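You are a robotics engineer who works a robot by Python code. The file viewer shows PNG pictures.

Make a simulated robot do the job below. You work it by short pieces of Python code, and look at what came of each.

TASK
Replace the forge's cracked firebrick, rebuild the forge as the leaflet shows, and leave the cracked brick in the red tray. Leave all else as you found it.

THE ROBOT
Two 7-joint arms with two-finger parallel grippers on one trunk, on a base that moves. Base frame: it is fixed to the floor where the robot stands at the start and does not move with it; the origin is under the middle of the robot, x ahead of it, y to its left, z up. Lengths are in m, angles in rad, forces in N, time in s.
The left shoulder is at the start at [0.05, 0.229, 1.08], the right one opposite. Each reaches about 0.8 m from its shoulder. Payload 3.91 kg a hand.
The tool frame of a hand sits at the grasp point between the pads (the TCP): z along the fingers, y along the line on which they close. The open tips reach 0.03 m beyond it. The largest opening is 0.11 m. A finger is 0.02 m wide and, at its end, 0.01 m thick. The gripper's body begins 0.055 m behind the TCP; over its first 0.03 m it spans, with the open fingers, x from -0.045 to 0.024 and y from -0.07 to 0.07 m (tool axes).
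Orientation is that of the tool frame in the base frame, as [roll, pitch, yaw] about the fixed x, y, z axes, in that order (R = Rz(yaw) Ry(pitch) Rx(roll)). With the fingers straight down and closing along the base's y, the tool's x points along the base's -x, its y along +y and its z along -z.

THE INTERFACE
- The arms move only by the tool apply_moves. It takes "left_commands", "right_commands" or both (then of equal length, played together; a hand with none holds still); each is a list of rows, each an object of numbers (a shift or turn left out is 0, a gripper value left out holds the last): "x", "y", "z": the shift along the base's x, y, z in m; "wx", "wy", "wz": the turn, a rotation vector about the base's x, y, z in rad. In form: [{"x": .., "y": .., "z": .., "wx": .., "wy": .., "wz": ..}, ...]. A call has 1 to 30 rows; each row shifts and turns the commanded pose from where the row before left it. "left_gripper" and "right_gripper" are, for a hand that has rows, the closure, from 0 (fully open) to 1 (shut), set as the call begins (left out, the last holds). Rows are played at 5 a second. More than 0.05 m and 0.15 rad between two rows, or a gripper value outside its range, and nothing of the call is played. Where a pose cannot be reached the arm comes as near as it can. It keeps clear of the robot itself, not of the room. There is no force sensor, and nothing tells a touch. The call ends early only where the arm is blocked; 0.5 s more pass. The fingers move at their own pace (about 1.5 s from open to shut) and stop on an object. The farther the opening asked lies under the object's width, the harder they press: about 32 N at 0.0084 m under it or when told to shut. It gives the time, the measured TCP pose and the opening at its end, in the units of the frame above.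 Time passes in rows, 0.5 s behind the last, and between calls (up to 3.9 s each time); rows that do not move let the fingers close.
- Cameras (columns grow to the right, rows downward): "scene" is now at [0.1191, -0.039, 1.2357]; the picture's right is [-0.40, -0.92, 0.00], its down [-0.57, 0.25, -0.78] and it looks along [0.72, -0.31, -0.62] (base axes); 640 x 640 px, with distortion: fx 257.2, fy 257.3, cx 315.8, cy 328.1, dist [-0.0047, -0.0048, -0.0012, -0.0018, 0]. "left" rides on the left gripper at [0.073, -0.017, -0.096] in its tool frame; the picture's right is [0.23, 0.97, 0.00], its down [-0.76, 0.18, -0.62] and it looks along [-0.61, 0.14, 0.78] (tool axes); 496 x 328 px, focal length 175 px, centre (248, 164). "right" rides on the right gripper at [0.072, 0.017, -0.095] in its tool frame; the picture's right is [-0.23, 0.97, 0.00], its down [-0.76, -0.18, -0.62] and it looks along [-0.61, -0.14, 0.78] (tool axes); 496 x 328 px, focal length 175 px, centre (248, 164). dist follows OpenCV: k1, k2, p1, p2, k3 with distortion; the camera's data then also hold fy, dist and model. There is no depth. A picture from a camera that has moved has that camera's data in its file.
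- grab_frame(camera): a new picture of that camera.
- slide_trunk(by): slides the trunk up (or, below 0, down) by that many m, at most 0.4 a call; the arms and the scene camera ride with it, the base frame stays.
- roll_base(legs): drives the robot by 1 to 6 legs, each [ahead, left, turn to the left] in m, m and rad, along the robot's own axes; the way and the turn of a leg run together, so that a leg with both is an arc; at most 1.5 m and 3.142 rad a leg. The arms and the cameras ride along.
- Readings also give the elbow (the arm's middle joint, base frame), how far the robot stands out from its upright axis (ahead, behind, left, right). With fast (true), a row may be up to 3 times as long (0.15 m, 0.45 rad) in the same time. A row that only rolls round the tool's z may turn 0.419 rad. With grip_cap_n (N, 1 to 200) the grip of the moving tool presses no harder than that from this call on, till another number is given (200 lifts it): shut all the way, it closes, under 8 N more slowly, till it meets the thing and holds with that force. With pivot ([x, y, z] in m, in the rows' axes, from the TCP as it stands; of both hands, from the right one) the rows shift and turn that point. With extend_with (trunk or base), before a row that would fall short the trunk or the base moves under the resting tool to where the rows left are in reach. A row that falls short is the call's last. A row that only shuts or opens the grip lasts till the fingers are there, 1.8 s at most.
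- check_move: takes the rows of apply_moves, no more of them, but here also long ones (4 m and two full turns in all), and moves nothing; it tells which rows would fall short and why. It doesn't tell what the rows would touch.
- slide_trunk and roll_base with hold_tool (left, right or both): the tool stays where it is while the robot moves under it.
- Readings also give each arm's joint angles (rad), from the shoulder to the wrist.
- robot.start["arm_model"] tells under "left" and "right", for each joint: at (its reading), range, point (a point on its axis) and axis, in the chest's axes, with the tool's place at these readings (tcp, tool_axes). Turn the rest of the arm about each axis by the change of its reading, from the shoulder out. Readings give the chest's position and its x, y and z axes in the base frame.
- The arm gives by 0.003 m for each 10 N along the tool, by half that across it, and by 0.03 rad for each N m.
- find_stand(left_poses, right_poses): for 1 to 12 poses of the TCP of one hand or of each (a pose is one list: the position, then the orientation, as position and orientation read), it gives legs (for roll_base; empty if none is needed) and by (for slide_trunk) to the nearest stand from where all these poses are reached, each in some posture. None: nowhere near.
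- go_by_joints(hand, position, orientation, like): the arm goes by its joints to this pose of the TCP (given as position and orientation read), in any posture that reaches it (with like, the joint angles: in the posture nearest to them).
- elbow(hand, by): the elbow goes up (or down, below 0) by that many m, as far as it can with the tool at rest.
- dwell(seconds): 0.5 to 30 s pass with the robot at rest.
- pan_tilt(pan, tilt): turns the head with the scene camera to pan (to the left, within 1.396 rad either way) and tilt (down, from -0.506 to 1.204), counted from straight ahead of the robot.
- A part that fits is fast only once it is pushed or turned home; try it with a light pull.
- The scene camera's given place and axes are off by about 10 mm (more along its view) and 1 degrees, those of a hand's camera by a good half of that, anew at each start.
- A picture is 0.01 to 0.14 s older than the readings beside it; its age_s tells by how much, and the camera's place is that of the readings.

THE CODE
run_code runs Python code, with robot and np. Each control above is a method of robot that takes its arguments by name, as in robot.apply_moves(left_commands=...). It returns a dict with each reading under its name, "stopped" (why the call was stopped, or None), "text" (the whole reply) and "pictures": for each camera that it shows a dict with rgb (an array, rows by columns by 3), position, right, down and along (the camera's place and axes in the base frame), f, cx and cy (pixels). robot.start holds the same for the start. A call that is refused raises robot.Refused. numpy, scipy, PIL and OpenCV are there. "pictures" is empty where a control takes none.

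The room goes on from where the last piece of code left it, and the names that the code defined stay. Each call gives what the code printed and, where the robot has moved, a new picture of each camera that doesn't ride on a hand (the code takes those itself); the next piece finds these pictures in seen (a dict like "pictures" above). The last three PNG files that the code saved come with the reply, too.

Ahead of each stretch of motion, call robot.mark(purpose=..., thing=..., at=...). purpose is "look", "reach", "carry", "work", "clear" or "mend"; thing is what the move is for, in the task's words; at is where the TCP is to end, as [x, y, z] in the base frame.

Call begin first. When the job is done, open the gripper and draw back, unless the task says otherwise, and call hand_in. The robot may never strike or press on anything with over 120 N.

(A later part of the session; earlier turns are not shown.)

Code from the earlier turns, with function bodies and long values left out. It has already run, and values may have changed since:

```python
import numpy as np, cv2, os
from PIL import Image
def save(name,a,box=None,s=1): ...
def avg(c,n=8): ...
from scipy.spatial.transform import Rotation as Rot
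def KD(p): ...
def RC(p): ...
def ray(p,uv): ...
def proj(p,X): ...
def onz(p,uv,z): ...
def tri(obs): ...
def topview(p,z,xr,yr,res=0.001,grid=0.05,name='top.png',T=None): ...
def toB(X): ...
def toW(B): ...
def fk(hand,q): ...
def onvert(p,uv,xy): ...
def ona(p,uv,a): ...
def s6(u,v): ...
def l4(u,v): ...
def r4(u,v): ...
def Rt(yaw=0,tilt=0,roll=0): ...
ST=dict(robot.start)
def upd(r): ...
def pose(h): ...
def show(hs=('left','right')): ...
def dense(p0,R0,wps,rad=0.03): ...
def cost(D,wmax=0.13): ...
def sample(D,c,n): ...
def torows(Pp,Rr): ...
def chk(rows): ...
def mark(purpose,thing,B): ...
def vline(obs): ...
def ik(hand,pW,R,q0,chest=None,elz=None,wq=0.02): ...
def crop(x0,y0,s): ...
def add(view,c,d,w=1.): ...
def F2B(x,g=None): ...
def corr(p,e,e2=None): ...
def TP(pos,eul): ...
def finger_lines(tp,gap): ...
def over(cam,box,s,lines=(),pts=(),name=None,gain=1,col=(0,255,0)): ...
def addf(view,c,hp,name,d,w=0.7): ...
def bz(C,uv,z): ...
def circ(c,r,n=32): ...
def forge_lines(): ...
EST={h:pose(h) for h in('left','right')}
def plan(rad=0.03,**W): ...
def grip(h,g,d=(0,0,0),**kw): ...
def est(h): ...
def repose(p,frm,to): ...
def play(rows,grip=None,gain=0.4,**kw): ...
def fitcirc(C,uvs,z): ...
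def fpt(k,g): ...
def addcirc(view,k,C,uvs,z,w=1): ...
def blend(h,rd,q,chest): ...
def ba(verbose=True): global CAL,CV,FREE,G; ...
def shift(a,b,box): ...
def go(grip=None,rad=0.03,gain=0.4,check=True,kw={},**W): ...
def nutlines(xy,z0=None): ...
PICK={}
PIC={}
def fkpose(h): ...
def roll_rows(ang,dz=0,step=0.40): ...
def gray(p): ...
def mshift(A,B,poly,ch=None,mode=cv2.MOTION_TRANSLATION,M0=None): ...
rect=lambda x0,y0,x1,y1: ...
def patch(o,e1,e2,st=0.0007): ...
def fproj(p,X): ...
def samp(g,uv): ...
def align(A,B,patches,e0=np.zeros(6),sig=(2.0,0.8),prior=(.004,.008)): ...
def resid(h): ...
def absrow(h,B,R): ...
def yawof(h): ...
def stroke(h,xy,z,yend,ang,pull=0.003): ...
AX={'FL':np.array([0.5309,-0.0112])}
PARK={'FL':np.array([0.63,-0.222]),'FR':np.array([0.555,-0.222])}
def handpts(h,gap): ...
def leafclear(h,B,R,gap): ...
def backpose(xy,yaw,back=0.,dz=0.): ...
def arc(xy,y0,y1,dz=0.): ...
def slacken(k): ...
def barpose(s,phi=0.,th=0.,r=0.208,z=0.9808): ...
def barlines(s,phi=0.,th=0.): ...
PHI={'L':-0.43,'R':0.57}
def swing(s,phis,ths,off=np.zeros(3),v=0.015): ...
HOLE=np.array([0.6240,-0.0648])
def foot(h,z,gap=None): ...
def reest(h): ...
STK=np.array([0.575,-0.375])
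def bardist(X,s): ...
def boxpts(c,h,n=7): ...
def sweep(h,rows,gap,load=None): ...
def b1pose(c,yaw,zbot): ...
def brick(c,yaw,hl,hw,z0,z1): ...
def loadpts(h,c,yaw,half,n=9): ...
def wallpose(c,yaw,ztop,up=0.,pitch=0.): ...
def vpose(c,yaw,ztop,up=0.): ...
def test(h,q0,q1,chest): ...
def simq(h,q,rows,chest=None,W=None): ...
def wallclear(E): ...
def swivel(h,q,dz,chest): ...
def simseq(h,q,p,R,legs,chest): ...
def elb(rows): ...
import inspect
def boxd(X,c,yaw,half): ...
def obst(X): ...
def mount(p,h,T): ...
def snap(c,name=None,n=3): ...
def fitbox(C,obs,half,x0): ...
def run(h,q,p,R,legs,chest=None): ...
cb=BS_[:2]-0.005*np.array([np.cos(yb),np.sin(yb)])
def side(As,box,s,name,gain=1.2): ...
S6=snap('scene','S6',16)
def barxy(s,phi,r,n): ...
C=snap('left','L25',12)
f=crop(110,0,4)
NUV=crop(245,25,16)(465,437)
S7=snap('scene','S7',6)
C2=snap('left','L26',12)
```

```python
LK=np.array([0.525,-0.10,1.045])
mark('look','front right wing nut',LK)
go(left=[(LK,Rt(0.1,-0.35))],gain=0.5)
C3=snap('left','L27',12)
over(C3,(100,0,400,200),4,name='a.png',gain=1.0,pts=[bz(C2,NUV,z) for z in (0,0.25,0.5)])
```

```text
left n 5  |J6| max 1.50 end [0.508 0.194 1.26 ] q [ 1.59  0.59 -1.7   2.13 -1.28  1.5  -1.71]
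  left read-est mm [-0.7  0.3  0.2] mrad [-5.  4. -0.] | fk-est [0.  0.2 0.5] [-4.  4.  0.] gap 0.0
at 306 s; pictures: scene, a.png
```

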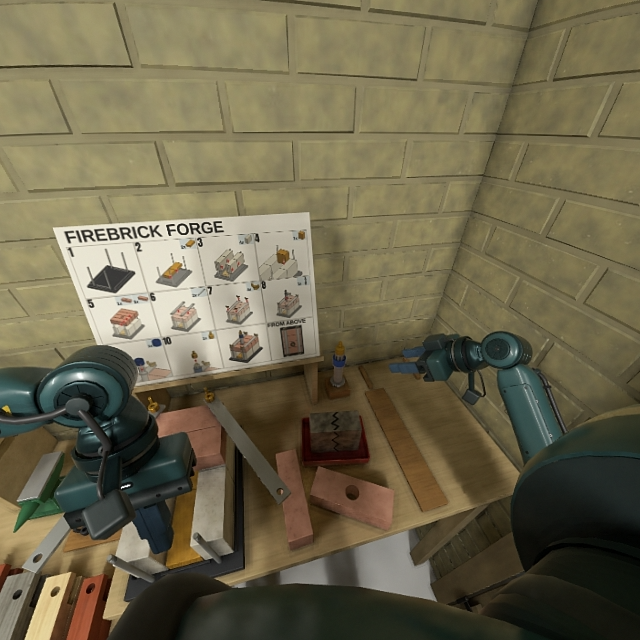

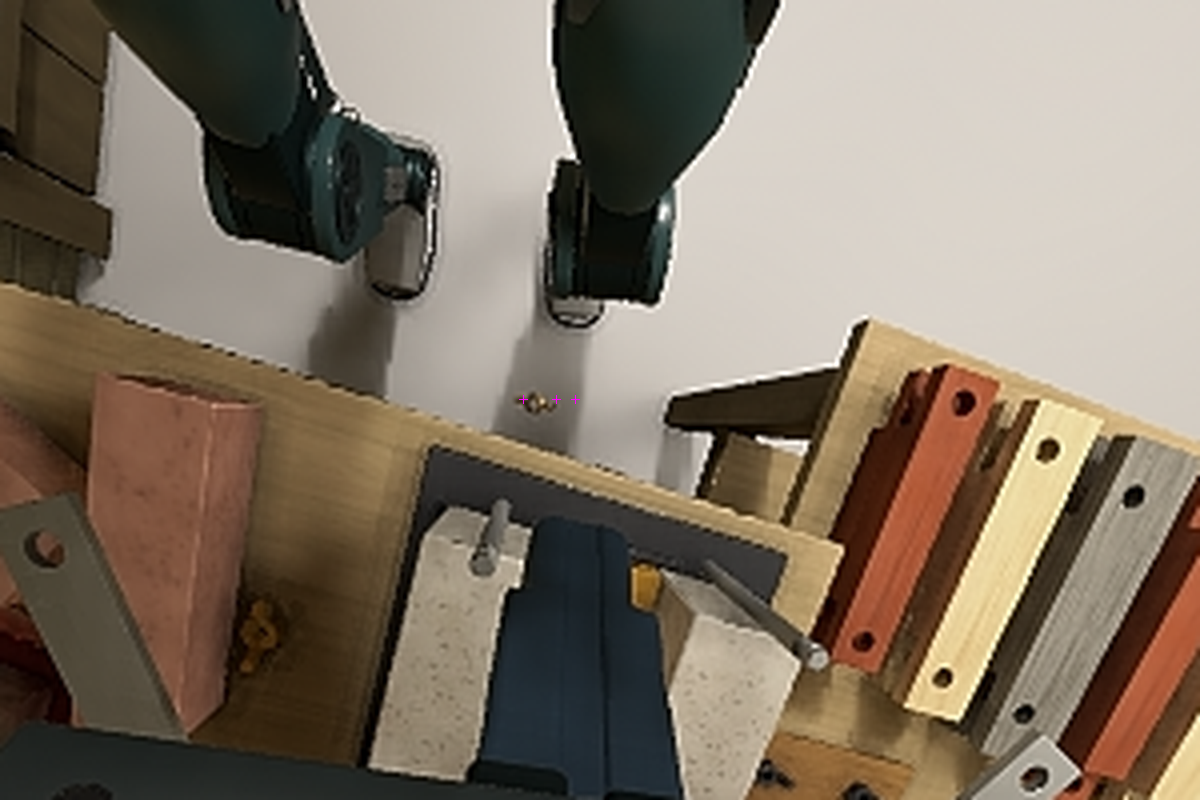

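```python
over(C3,(215,85,255,115),24,name='a.png',gain=1.0)
X,res=tri([(C2,NUV),(C3,(100+535/4,402/4))]);print(toB(X),res,X)
print(robot.start['text'][:1500] if False else '')
print('base',toB([*ST['robot x, y, heading'][:2],0]),'rel',X[:2]-np.array(ST['robot x, y, heading'][:2]))
for nm,u2,u3 in [('left toe',crop(200,0,6)(490,172),crop(100,0,4)(575,327)),('table leg',crop(200,0,6)(573,382),crop(100,0,4)(668,422)),('knee',crop(200,0,6)(708,185),crop(100,0,4)(652,302))]:
    X_,res=tri([(C2,u2),(C3,u3)]);print(nm,toB(X_),res,X_[:2]-np.array(ST['robot x, y, heading'][:2]))
```

```text
[ 0.4727 -0.1193  0.4319] [array([-0.1,  0.4]), array([-0. , -0.3])] [ 0.4453 -0.1984  0.4319]

base [ 0.2627 -0.2404  0.    ] rel [0.2276 0.0834]
left toe [ 0.3526 -0.0948  0.0895] [array([-0.1,  0.6]), array([-0. , -0.5])] [0.1135 0.1281]
table leg [ 0.4189  0.11   -0.1179] [array([-0.2,  0.8]), array([-0. , -0.6])] [0.2138 0.3185]
knee [ 0.3654 -0.0455  0.4966] [array([-0. ,  0.1]), array([ 0., -0.])] [0.1346 0.1744]
at 306 s; pictures: a.png
```

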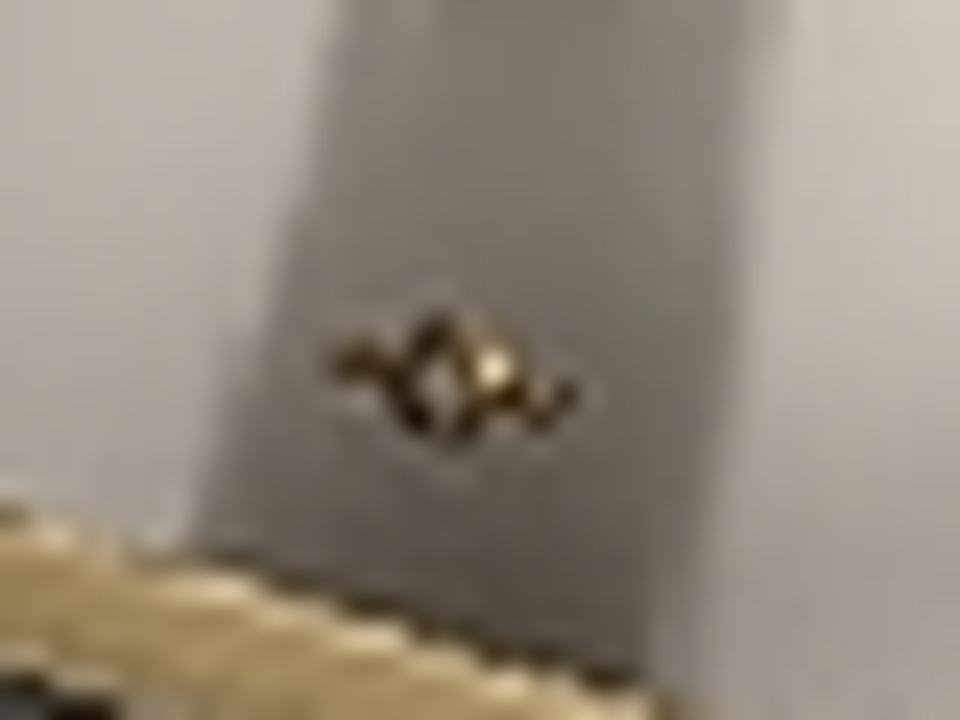

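```python
NUTX=X.copy()
f=crop(0,0,3)
P1=np.array([bz(C2,f(*u),0.857) for u in [(587,62),(683,120),(570,405),(495,372)]]);print('brick1 top',P1.round(4).tolist())
P2=np.array([bz(C2,f(*u),0.842) for u in [(528,198),(450,260),(390,0),(240,0)]]);print('brick2 top',P2.round(4).tolist())
print('tray',[bz(C2,f(*u),0.82).round(4) for u in [(500,305),(430,443),(215,125)]])
FB=np.array([0.5995,-0.2605]);FBY=0.025
over(C2,(100,0,260,150),7,name='a.png',gain=1.3,lines=brick(FB,FBY,0.079,0.021,0.80,0.857)+brick(STK,1.047,0.079,0.0285,0.80,0.842))
print(PICK['b2'][0],PARK['b2'][0],STK,HOLE)
```

```text
brick1 top [[0.5236, -0.285, 0.857], [0.5211, -0.2406, 0.857], [0.6773, -0.2366, 0.857], [0.6788, -0.2802, 0.857]]
brick2 top [[0.5889, -0.2946, 0.842], [0.6375, -0.3211, 0.842], [0.5462, -0.3676, 0.842], [0.5779, -0.4214, 0.842]]
tray [array([ 0.6564, -0.2971,  0.82  ]), array([ 0.7707, -0.3121,  0.82  ]), array([ 0.6401, -0.4438,  0.82  ])]
[ 0.6241 -0.1092  0.9583] [ 0.598  -0.3353  0.8479] [ 0.575 -0.375] [ 0.624  -0.0648]
at 306 s; pictures: a.png
```

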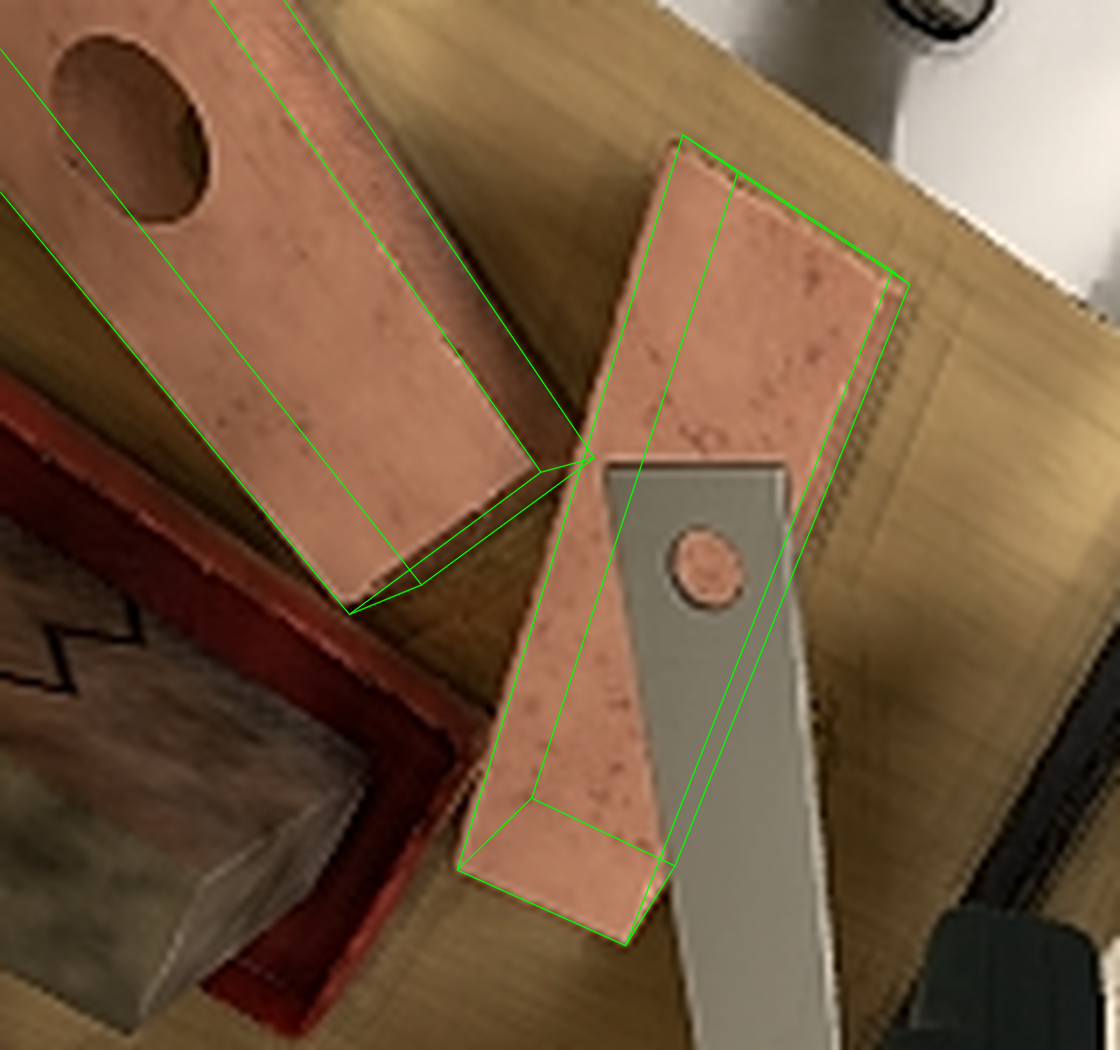

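```python
Rp=Rt(0.3,0.0)
phis=np.linspace(0.60,1.40,9)
path=[(np.array([*barxy('R',PHI['R'],0.2,0.045),1.04]),Rp),(np.array([*barxy('R',PHI['R'],0.2,0.040),0.970]),Rp,0.03)]+[(np.array([*barxy('R',p,0.2,0.0255),0.970]),Rp,0.018) for p in phis]
rows=plan(left=path,rad=0.008);X=sweep('left',rows['left'],0.0);print({k:round(float(v),4) for k,v in obst(X).items()},len(rows['left']))
mark('mend','right clamp bar',path[-1][0])
go(left=path,rad=0.008,gain=0.3)
PHI['R']=1.40
GB=np.array([0.609,-0.2575,0.860]);RG=Rt(0.025,0)
mark('mend','front roof brick',GB)
go(left=[(np.array([0.66,-0.285,0.965]),Rt(0.15,0)),(GB+[0,0,0.065],RG)],grip=dict(left=0.056),gain=0.5)
C=snap('left','L28',5)
FB=np.array([0.600,-0.2612])
over(C,(110,0,370,220),4,name='a.png',gain=1.3,lines=brick(FB,FBY,0.079,0.022,0.80,0.857)+brick(STK,1.047,0.079,0.0285,0.80,0.844)+foot('left',0.844))
```

```text
{'burner': 0.0904, 'cracked': 0.035, 'barR': 0.0, 'barL': 0.1616, 'leaf': 0.0435, 'rodFR': 0.0495, 'rodFL': 0.092, 'roof': 0.0708, 'stack': 0.0918, 'zmin': 0.94} 18
left n 18  |J6| max 1.48 end [ 0.576 -0.052  1.221] q [ 1.46 -0.26 -1.77  1.05 -1.58  1.37 -1.7 ]
  left read-est mm [0.6 0.7 1.1] mrad [-1.  2. -3.] | fk-est [-0.6 -0.6  1.7] [ 0.  1. -6.] gap 0.0
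left n 5  |J6| max 1.37 end [0.577 0.026 1.211] q [ 1.44 -0.   -1.89  1.65 -1.73  1.26 -1.59]
  left read-est mm [ 1.6  0.7 -1. ] mrad [-2.  1. -3.] | fk-est [ 0.5  0.6 -0.2] [-3.  0. -2.] gap 0.0561
at 312 s; pictures: scene, a.png
```

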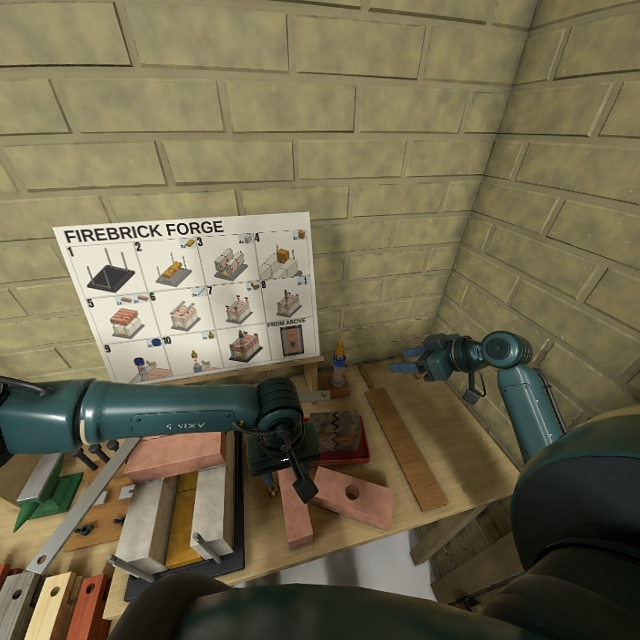

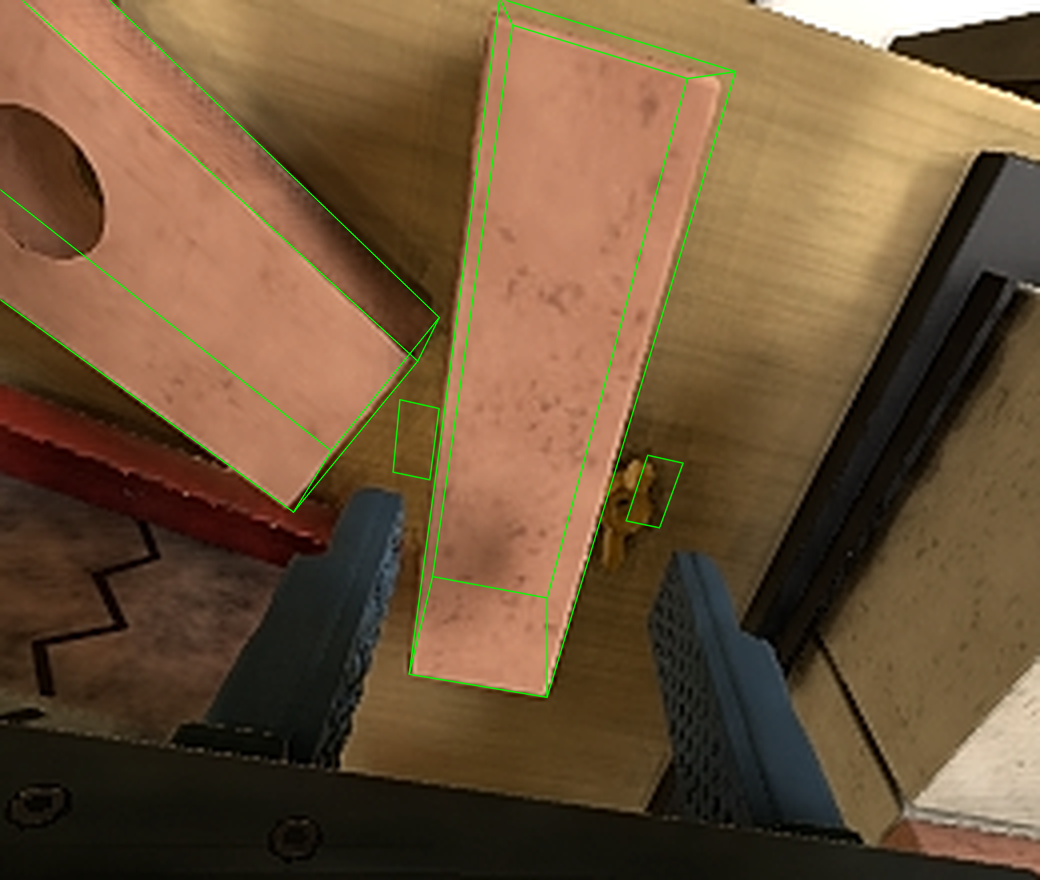

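```python
f=crop(110,0,4)
P1=np.array([bz(C,f(*u),0.857) for u in [(490,12),(722,82),(547,695),(412,675)]]);print(P1.round(4).tolist(),P1.mean(0))
print('b2 corner',bz(C,f(410,360),0.844))
def face(Cm,O,U,V,nu=790,nv=230,gain=None):
    u=np.linspace(0,1,nu);v=np.linspace(0,1,nv);X=O+u[None,:,None]*U+v[:,None,None]*V
    uv=proj(Cm,toW(X.reshape(-1,3))).reshape(nv,nu,2)-0.5
    im=cv2.remap(Cm['rgb'],uv[...,0].astype(np.float32),uv[...,1].astype(np.float32),cv2.INTER_CUBIC).astype(float).mean(2)
    from scipy.ndimage import gaussian_filter as gf
    return np.clip(160+ (im/(gf(im,25)+1)-1)*700,0,255).astype(np.uint8)
dF=np.array([np.cos(0.03),np.sin(0.03),0]);nF=np.array([-dF[1],dF[0],0]);cF=np.array([*P1.mean(0)[:2],0.857])
up=face(C,cF-0.079*dF+0.0215*nF,0.158*dF,-0.043*nF,nv=215)
lf=face(CV['L27'],cF-0.079*dF+0.0215*nF,0.158*dF,np.array([0,0,-0.057]),nv=285)
# original top (on the stack): u along +long axis (left end last), v toward front
d1=np.array([0.5,0.866,0]);n1=np.array([-0.866,0.5,0]);c1=np.array([*cb,0.8877])
tp=face(CV['L22'],c1-0.079*d1-0.0285*n1,0.158*d1,0.057*n1,nv=285)
f3=face(CV['R22'],np.array([0.656,0.0153,0.9493]),np.array([0,-0.158,0]),np.array([0,0,-0.043]),nv=215)
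Image.fromarray(np.vstack([up,np.zeros((8,790),np.uint8),lf,np.zeros((8,790),np.uint8),tp,np.zeros((8,790),np.uint8),f3])).save('a.png')
ims=[]
for k in ['L0','L2','R2','R3','R4','L3','L5']:
    ims.append(face(CV[k],np.array([0.538,0.0153,0.9493]),np.array([0,-0.158,0]),np.array([0,0,-0.043]),nv=150));print(k,toB(CV[k]['position']).round(3))
Image.fromarray(np.vstack(ims)).save('b.png')
```

```text
[[0.5237, -0.2865, 0.857], [0.5225, -0.243, 0.857], [0.6775, -0.2375, 0.857], [0.6796, -0.2803, 0.857]] [ 0.6008 -0.2618  0.857 ]
b2 corner [ 0.59   -0.2942  0.844 ]
L0 [0.391 0.095 1.169]
L2 [0.474 0.13  1.2  ]
R2 [ 0.571 -0.406  1.063]
R3 [ 0.554 -0.23   0.998]
R4 [ 0.566 -0.184  0.972]
L3 [0.474 0.131 1.2  ]
L5 [ 0.547 -0.087  1.116]
at 312 s; pictures: a.png, b.png
```

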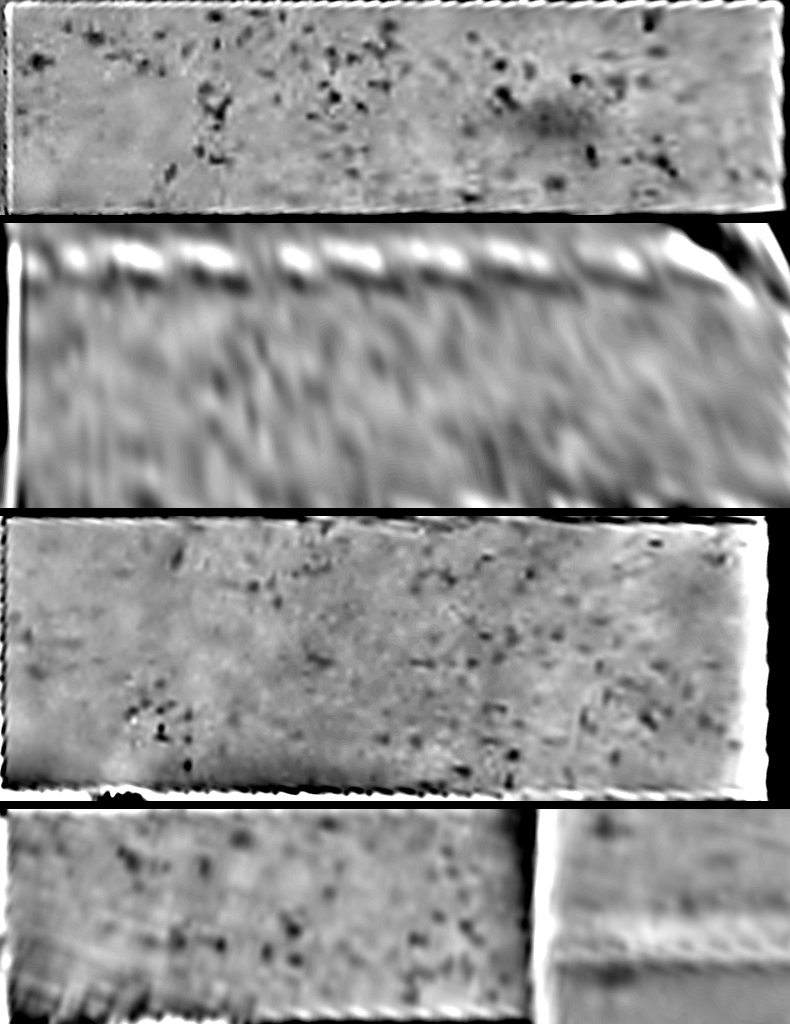

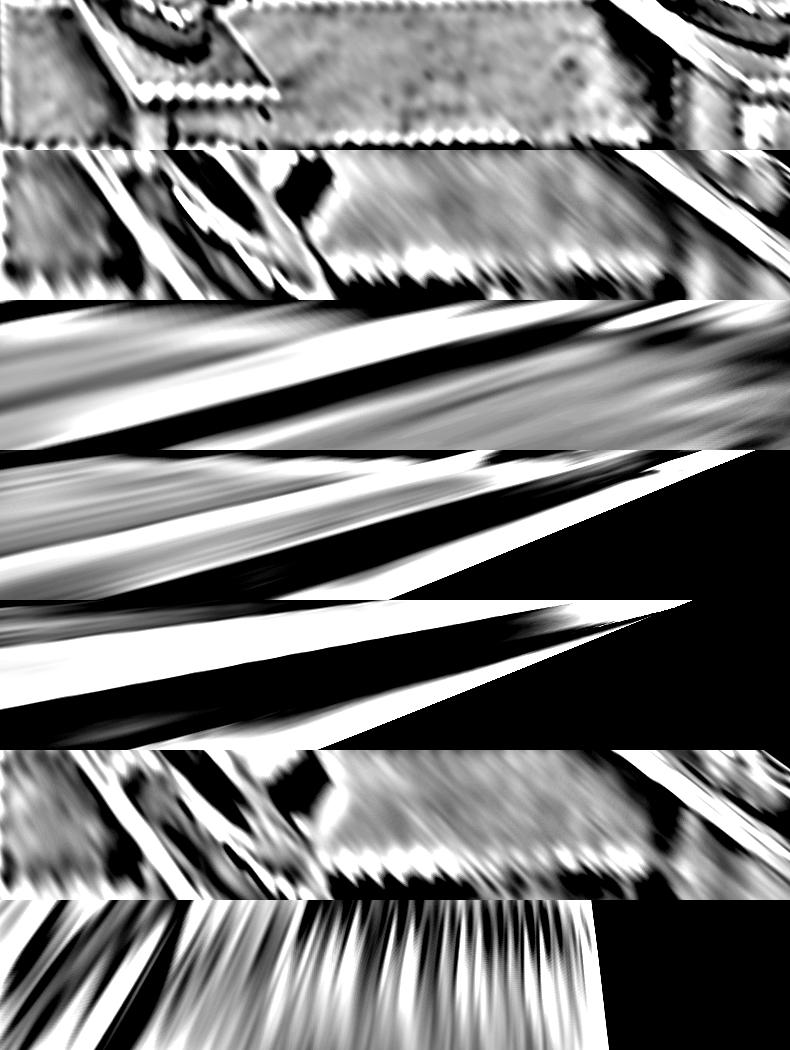

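```python
FB=np.array([0.6008,-0.2618]);FBY=0.033
def longrows(h,poses):
    p,R=EST[h];o=[]
    for B_,R_ in poses:
        d=toW(B_)-p;w=(R_*R.inv()).as_rotvec();o.append(dict(x=float(d[0]),y=float(d[1]),z=float(d[2]),wx=float(w[0]),wy=float(w[1]),wz=float(w[2])));p,R=toW(B_),R_
    return o
def Rb(v): return Rot.from_rotvec(toW(np.array(v,float)))
def leanpose(piv,lam,t,up=0.060,back=0.0215,along=0.008,yaw=0.007):
    "brick on its side, leaned by lam toward the robot about its front foot edge piv"
    Ry=Rot.from_euler('z',yaw)*Rot.from_euler('y',-lam)
    return np.array(piv)+Ry.apply([back,along,up]),Rb(Rot.from_euler('z',yaw).apply([0,-lam,0]))*Rt(np.pi/2+yaw,t)
qL=np.array(ST['left_joint angles'])
for t in (0,-0.3):
  for lam in (0.7,0.85,1.0):
    ps=[(np.array([0.609,-0.26,0.86]),Rt(FBY,t)),(np.array([0.609,-0.26,1.0]),Rt(0.3,t)),(np.array([0.61,-0.15,1.02]),Rt(1.2,t)),leanpose([0.612,-0.064,0.94],0.3,t),leanpose([0.612,-0.064,0.905],lam,t)]
    Q,E,p,R=run('left',qL,*EST['left'],[('a',ps)])
    print(t,lam,ps[-1][0].round(3),Q[-1].round(2),E[-1].round(3),robot.check_move(left_commands=longrows('left',ps))['text'])
```

```text
0 0.7 [ 0.59  -0.056  0.965] [ 1.36  0.76 -2.05  2.43 -2.87  1.4   0.21] [0.464 0.23  1.2  ] every row is in reach
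0 0.85 [ 0.581 -0.056  0.961] [ 1.28  0.75 -2.13  2.45 -3.16  1.49  0.29] [0.459 0.228 1.18 ] left hand would fall short: row 5 (row 5: joint 5 at its end (1 is at the shoulder); short by 0.012 m and 0.122 rad; another posture of the arm reaches the last pose; with extend_with the robot looks for a place from which the rows are in reach)
0 1.0 [ 0.573 -0.056  0.956] [ 1.2   0.73 -2.21  2.43 -3.43  1.58  0.35] [0.456 0.223 1.159] left hand would fall short: row 5 (row 5: joint 5 at its end (1 is at the shoulder); short by 0.024 m and 0.262 rad; another posture of the arm reaches the last pose; with extend_with the robot looks for a place from which the rows are in reach)
-0.3 0.7 [ 0.59  -0.056  0.965] [ 1.19  1.04 -1.87  2.42 -2.9   0.93 -0.03] [0.384 0.275 1.188] every row is in reach
-0.3 0.85 [ 0.581 -0.056  0.961] [ 1.05  1.07 -1.88  2.44 -3.24  0.94  0.07] [0.367 0.276 1.17 ] every row is in reach
-0.3 1.0 [ 0.573 -0.056  0.956] [ 0.92  1.07 -1.89  2.42 -3.58  0.96  0.17] [0.352 0.275 1.153] every row is in reach
at 312 s; pictures: scene
```

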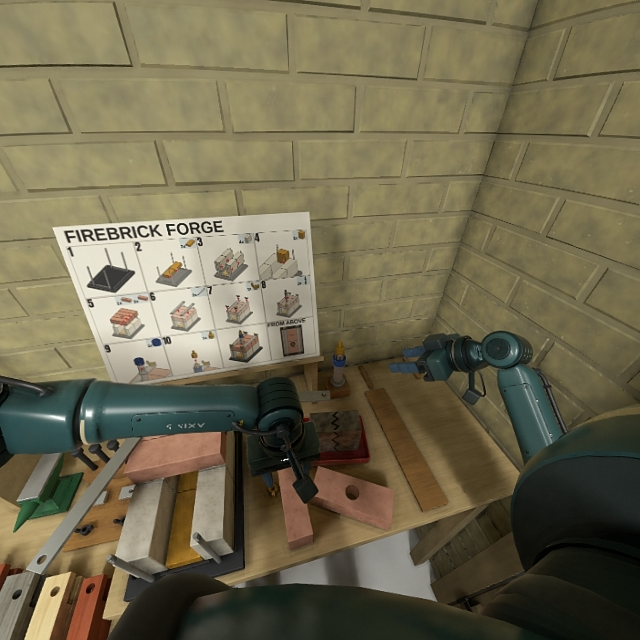

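```python
TP_=-0.3
GB=np.array([0.616,-0.2572,0.860]);RG=Rt(FBY,TP_)
go(left=[(GB+[0,0,0.035],RG),(GB+[0,0,0.018],RG,0.012)],gain=0.3)
C=snap('left','L29',5)
over(C,(150,40,350,220),5,name='a.png',gain=1.3,lines=brick(FB,FBY,0.079,0.0217,0.80,0.857)+brick(STK,1.047,0.079,0.0285,0.80,0.844)+foot('left',0.844))
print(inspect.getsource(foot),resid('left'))
```

```text
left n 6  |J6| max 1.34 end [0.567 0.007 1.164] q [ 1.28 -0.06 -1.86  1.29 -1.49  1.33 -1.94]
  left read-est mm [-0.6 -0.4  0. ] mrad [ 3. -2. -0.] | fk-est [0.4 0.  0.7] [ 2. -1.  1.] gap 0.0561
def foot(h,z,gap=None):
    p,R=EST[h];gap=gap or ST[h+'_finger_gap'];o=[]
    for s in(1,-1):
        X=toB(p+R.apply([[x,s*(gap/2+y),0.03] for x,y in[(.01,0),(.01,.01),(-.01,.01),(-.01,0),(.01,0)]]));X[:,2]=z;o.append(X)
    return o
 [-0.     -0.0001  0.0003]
at 313 s; pictures: scene, a.png
```

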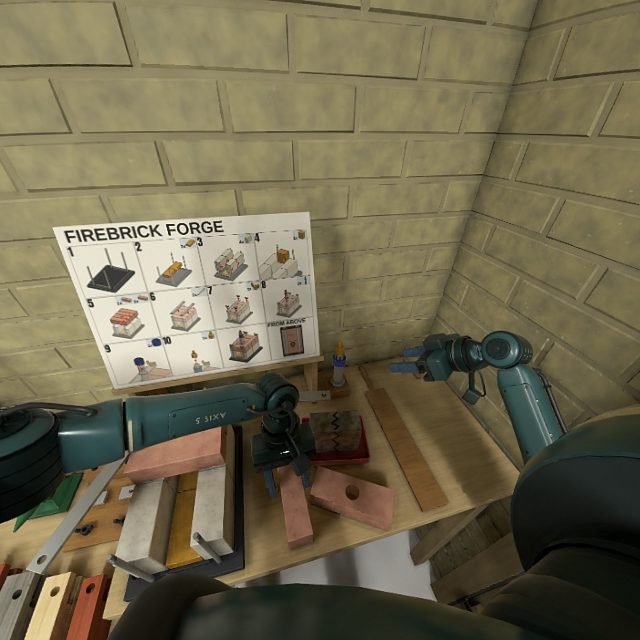

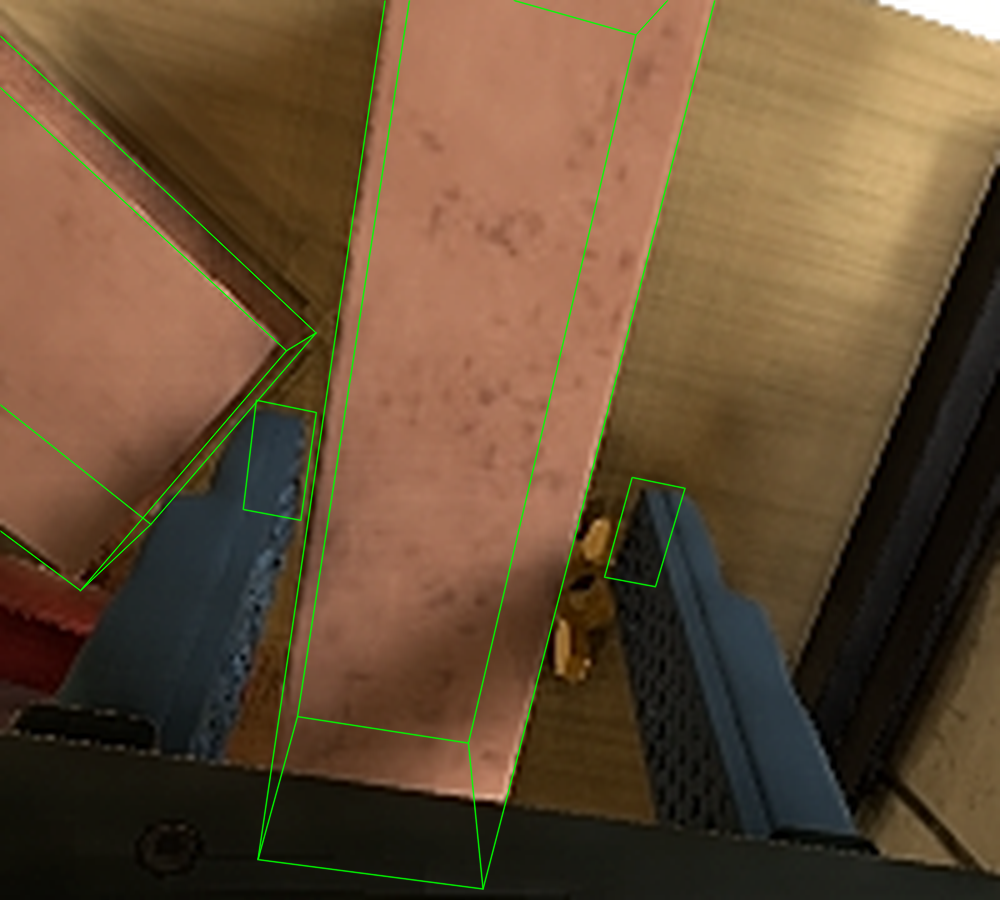

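```python
GB=np.array([0.616,-0.2568,0.860])
go(left=[(GB,RG,0.008)],gain=0.3)
print(resid('left'))
grip('left',0,d=(0,-0.0045,0),gain=0.3)
C=snap('left','L30',5);PIC['b1side']=C
over(C,(150,0,350,220),4.5,name='a.png',gain=1.3,lines=brick(FB,FBY,0.079,0.0217,0.80,0.857))
print(est('left'))
LOAD1=loadpts('left',np.array([*FB,0.8285]),FBY,[0.079,0.022,0.0285],n=13)
def obst(X):
    Xl=X[(X[:,1]>-0.385)&(X[:,1]<0.075)]
    d1=np.where(Xl[:,2]>=1.0,(0.805+0.327*(Xl[:,2]-1.0)-Xl[:,0])*0.95,np.hypot(np.maximum(0.805-Xl[:,0],0),np.maximum(0.983-Xl[:,2],0))).min() if len(Xl) else 9
    o=dict(burner=boxd(X,np.array([0.8592,-0.4331,0.90]),0,[0.022,0.022,0.10]),cracked=boxd(X,np.array([0.703,-0.378,0.85]),1.41,[0.057,0.025,0.05]),barR=bardist(X,'R'),barL=bardist(X,'L'),leaf=d1,rodFR=boxd(X,np.array([*AX['FR'],0.89]),0,[0.004,0.004,0.075]),rodFL=boxd(X,np.array([*AX['FL'],0.89]),0,[0.004,0.004,0.075]),roof=boxd(X,np.array([0.709,-0.0637,0.927]),0.007,[0.057,0.079,0.0223]),wallR=boxd(X,np.array([0.596,-0.119,0.86]),0.007,[0.057,0.025,0.045]),wallL=boxd(X,np.array([0.596,-0.010,0.86]),0.007,[0.057,0.025,0.045]),b2=boxd(X,np.array([0.575,-0.375,0.822]),1.047,[0.079,0.0285,0.022]),zmin=X[:,2].min())
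    return {k:round(float(v),4) for k,v in o.items()}
e=est('left');upz=e[2]-0.80;al=e[0]-FB[0];print(upz,al)
PIV=np.array([0.607,-0.0640,0.905]);LAM=0.85
LP=lambda dz,lam,da=0:leanpose(PIV+[da,0,dz],lam,TP_,up=upz,along=al)
path=[(e+[0,0,0.02],RG,0.012),(e+[0,0,0.16],Rt(0.2,TP_),0.03),(np.array([0.615,-0.235,1.06]),Rt(0.55,TP_),0.03),(np.array([0.62,-0.15,1.065]),Rt(1.15,TP_),0.03),(*LP(0.085,0.2),0.03),(*LP(0.045,0.6),0.02),(*LP(0.012,LAM),0.012)]
rows=plan(left=path,rad=0.03);elb(rows);print(chk(rows),len(rows['left']))
print(obst(sweep('left',rows['left'][2:],0.044,LOAD1) if False else sweep('left',rows['left'],0.044,LOAD1)))
```

```text
left n 4  |J6| max 1.33 end [0.564 0.003 1.154] q [ 1.25 -0.07 -1.88  1.25 -1.51  1.31 -1.96]
  left read-est mm [ 0.7 -1.1 -0.3] mrad [ 2. -2. -0.] | fk-est [-0.9 -0.7  0.2] [ 2.  0. -1.] gap 0.0561
[-0.0001 -0.0006 -0.    ]
  left read-est mm [ 0.4  1.  -0.1] mrad [ 2. -2. -0.] | fk-est [-0.2 -0.2  0.6] [ 3. -1. -1.] gap 0.0447
[ 0.6159 -0.2615  0.8601]
0.06012284993444039 0.01511763157811108
left n 26  |J6| max 1.47 end [0.357 0.282 1.181] q [ 1.09  1.11 -1.88  2.49 -3.21  0.94  0.05]
every row is in reach 26
{'burner': 0.1688, 'cracked': 0.0285, 'barR': 0.0396, 'barL': 0.0208, 'leaf': 0.0961, 'rodFR': 0.0284, 'rodFL': 0.0124, 'roof': 0.0155, 'wallR': 0.0116, 'wallL': 0.0115, 'b2': 0.0029, 'zmin': 0.801}
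at 316 s; pictures: scene, a.png
```

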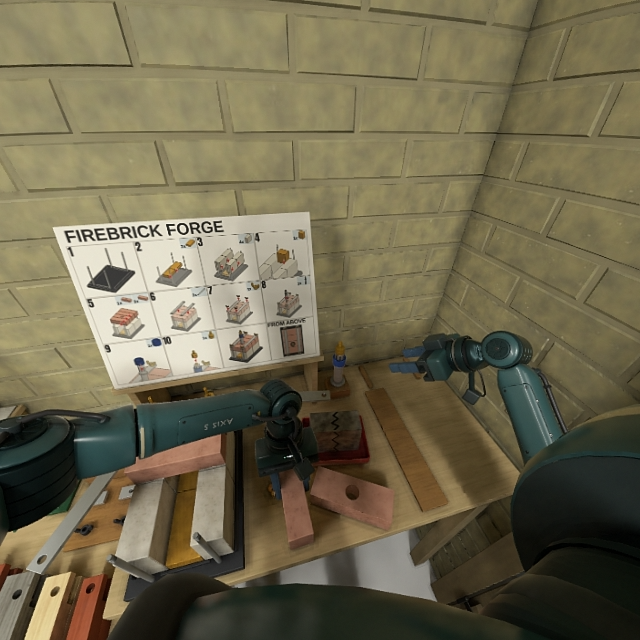

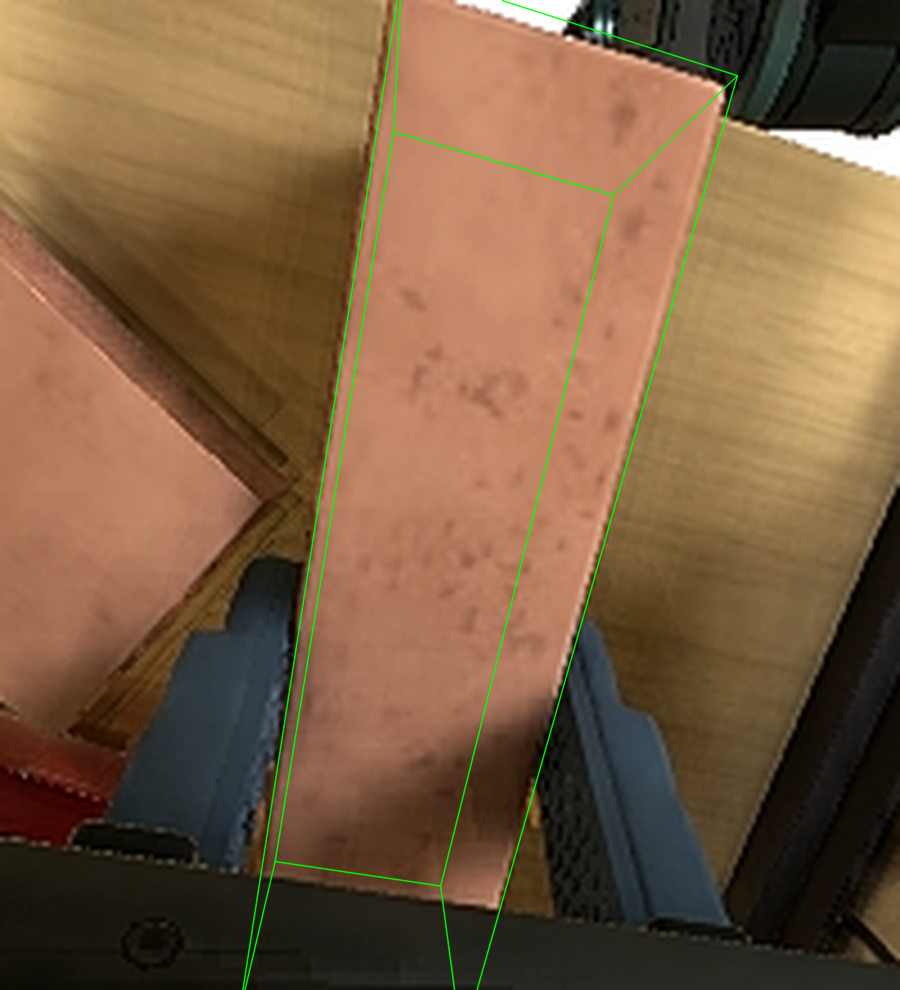

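```python
mark('mend','front roof brick',LP(0,LAM)[0])
go(left=[(e+[0,0,0.015],RG,0.008)],gain=0.0)
C=snap('left','L31',5)
for nm,rc in (('near',rect(245,20,290,60)),('mid',rect(235,75,275,110)),('far',rect(222,115,270,160))):
    M,cc=mshift(PIC['b1side'],C,rc);print(nm,M[:,2].round(2),round(cc,3))
side([PIC['b1side'],C],(150,0,350,220),3.5,'a.png',gain=1.3);print(resid('left'))
```

```text
left n 4  |J6| max 1.33 end [0.567 0.002 1.161] q [ 1.27 -0.08 -1.86  1.27 -1.5   1.33 -1.94]
  left read-est mm [-0.3  0.6 -0.2] mrad [ 4. -3.  0.] | fk-est [-0.7  0.2  0.7] [ 4. -2.  1.] gap 0.0447
near [-0.01 -0.01] 0.991
mid [ 0.06 -0.05] 0.977
far [-0.19  0.4 ] 0.929
[-0.0005  0.0004  0.0003]
at 317 s; pictures: scene, a.png
```

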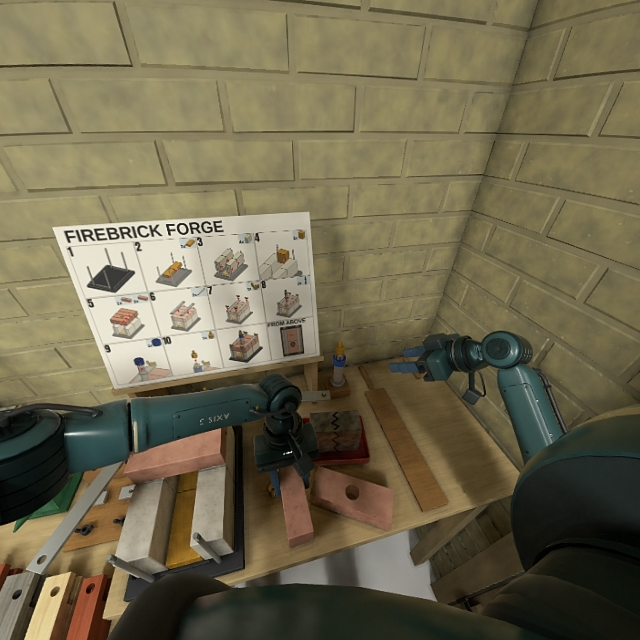

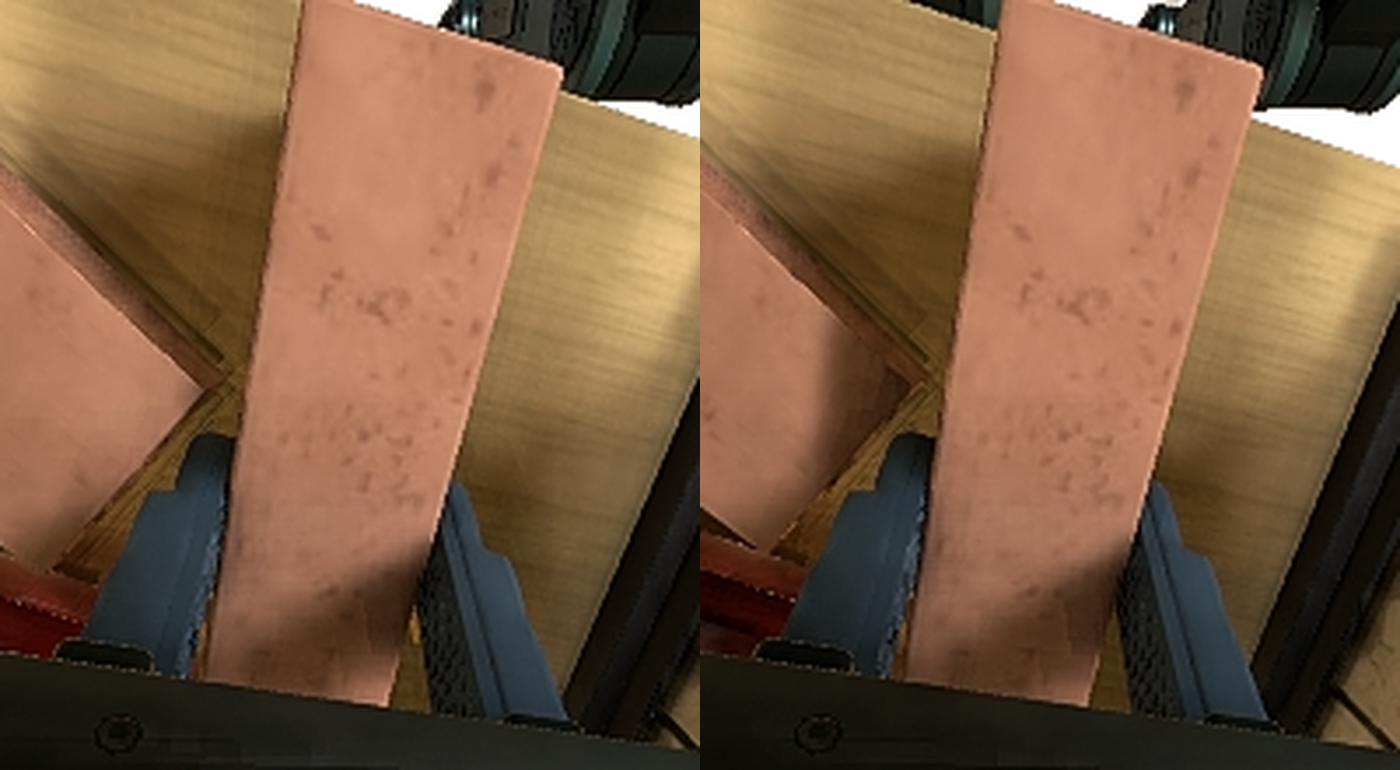

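```python
LP=lambda dz,lam,da=0:leanpose(PIV+[da,0,dz],lam,TP_,up=upz,back=0.0225,along=al)
path=[(e+[0,0,0.16],Rt(0.15,TP_),0.03),(np.array([0.615,-0.235,1.065]),Rt(0.55,TP_),0.03),(np.array([0.615,-0.15,1.068]),Rt(1.15,TP_),0.03),(*LP(0.085,0.25),0.025)]
rows=plan(left=path,rad=0.03);print(obst(sweep('left',rows['left'],0.044,LOAD1)))
go(left=path,rad=0.03,gain=0.4)
C=snap('left','L32',5)
for nm,rc in (('near',rect(245,20,290,60)),('mid',rect(235,75,275,110))):
    M,cc=mshift(PIC['b1side'],C,rc);print(nm,M[:,2].round(2),round(cc,3))
over(C,(100,0,400,220),3.5,name='a.png',gain=1.2)
```

```text
{'burner': 0.1724, 'cracked': 0.0359, 'barR': 0.0437, 'barL': 0.0467, 'leaf': 0.1006, 'rodFR': 0.0663, 'rodFL': 0.0763, 'roof': 0.0463, 'wallR': 0.0499, 'wallL': 0.085, 'b2': 0.0075, 'zmin': 0.8173}
left n 19  |J6| max 1.49 end [0.42  0.266 1.263] q [ 1.62  0.96 -1.72  2.25 -1.72  1.09 -0.46]
  left read-est mm [ 1.  -0.1 -1.8] mrad [ 9.  6. -2.] | fk-est [-0.5 -1.3 -0.4] [ 5.  6. -3.] gap 0.0447
near [0.43 0.94] 0.845
Traceback (most recent call last):
  File "code132", line 7, in <module>
    M,cc=mshift(PIC['b1side'],C,rc);print(nm,M[:,2].round(2),round(cc,3))
         ~~~~~~^^^^^^^^^^^^^^^^^^^^
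  File "code41", line 8, in mshift
    cc,M=cv2.findTransformECC(f(A),f(B),M,mode,(3,200,1e-7),m,3);return M,cc
         ~~~~~~~~~~~~~~~~~~~~^^^^^^^^^^^^^^^^^^^^^^^^^^^^^^^^^^^
cv2.error: OpenCV(4.12.0) /io/opencv/modules/video/src/ecc.cpp:589: error: (-7:Iterations do not converge) The algorithm stopped before its convergence. The correlation is going to be minimized. Images may be uncorrelated or non-overlapped in function 'findTransformECC'
at 321 s; pictures: scene
```

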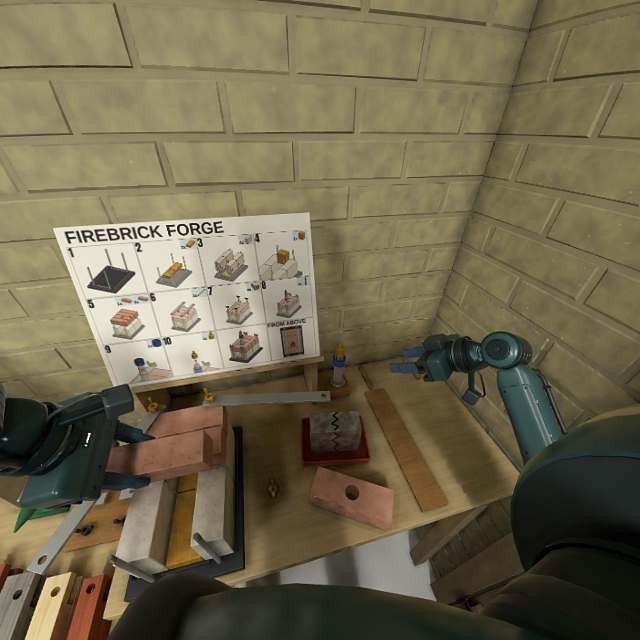

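```python
side([PIC['b1side'],C],(150,0,350,220),3.5,'a.png',gain=1.3)
path=[(*LP(0.045,0.6),0.02),(*LP(0.010,LAM),0.012)]
rows=plan(left=path,rad=0.02);elb(rows);print(chk(rows),len(rows['left']));print(obst(sweep('left',rows['left'],0.044,LOAD1)))
def handat(h,B,R,gap): return toB(toW(B)+R.apply(handpts(h,gap)))
for g_ in (0.045,0.08,0.10,0.11): print(g_,obst(handat('left',*LP(0,LAM),g_)))
```

```text
left n 8  |J6| max 1.07 end [0.359 0.281 1.18 ] q [ 1.09  1.1  -1.89  2.48 -3.21  0.94  0.05]
every row is in reach 8
{'burner': 0.3269, 'cracked': 0.1884, 'barR': 0.1125, 'barL': 0.0205, 'leaf': 0.1491, 'rodFR': 0.0291, 'rodFL': 0.0121, 'roof': 0.0146, 'wallR': 0.0103, 'wallL': 0.0102, 'b2': 0.1664, 'zmin': 0.9152}
0.045 {'burner': 0.4081, 'cracked': 0.269, 'barR': 0.1519, 'barL': 0.0702, 'leaf': 0.1841, 'rodFR': 0.0575, 'rodFL': 0.0068, 'roof': 0.034, 'wallR': 0.0307, 'wallL': 0.0174, 'b2': 0.2379, 'zmin': 0.9163}
0.08 {'burner': 0.4021, 'cracked': 0.2694, 'barR': 0.1426, 'barL': 0.0702, 'leaf': 0.1717, 'rodFR': 0.0552, 'rodFL': 0.0068, 'roof': 0.0331, 'wallR': 0.0267, 'wallL': 0.0104, 'b2': 0.2349, 'zmin': 0.9032}
0.1 {'burner': 0.3987, 'cracked': 0.2701, 'barR': 0.138, 'barL': 0.0702, 'leaf': 0.1651, 'rodFR': 0.0529, 'rodFL': 0.0068, 'roof': 0.0344, 'wallR': 0.0266, 'wallL': 0.0052, 'b2': 0.2338, 'zmin': 0.8956}
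0.11 {'burner': 0.3971, 'cracked': 0.2706, 'barR': 0.1359, 'barL': 0.0702, 'leaf': 0.1618, 'rodFR': 0.0516, 'rodFL': 0.0068, 'roof': 0.0361, 'wallR': 0.0266, 'wallL': 0.0051, 'b2': 0.2335, 'zmin': 0.8919}
at 321 s; pictures: scene, a.png
```

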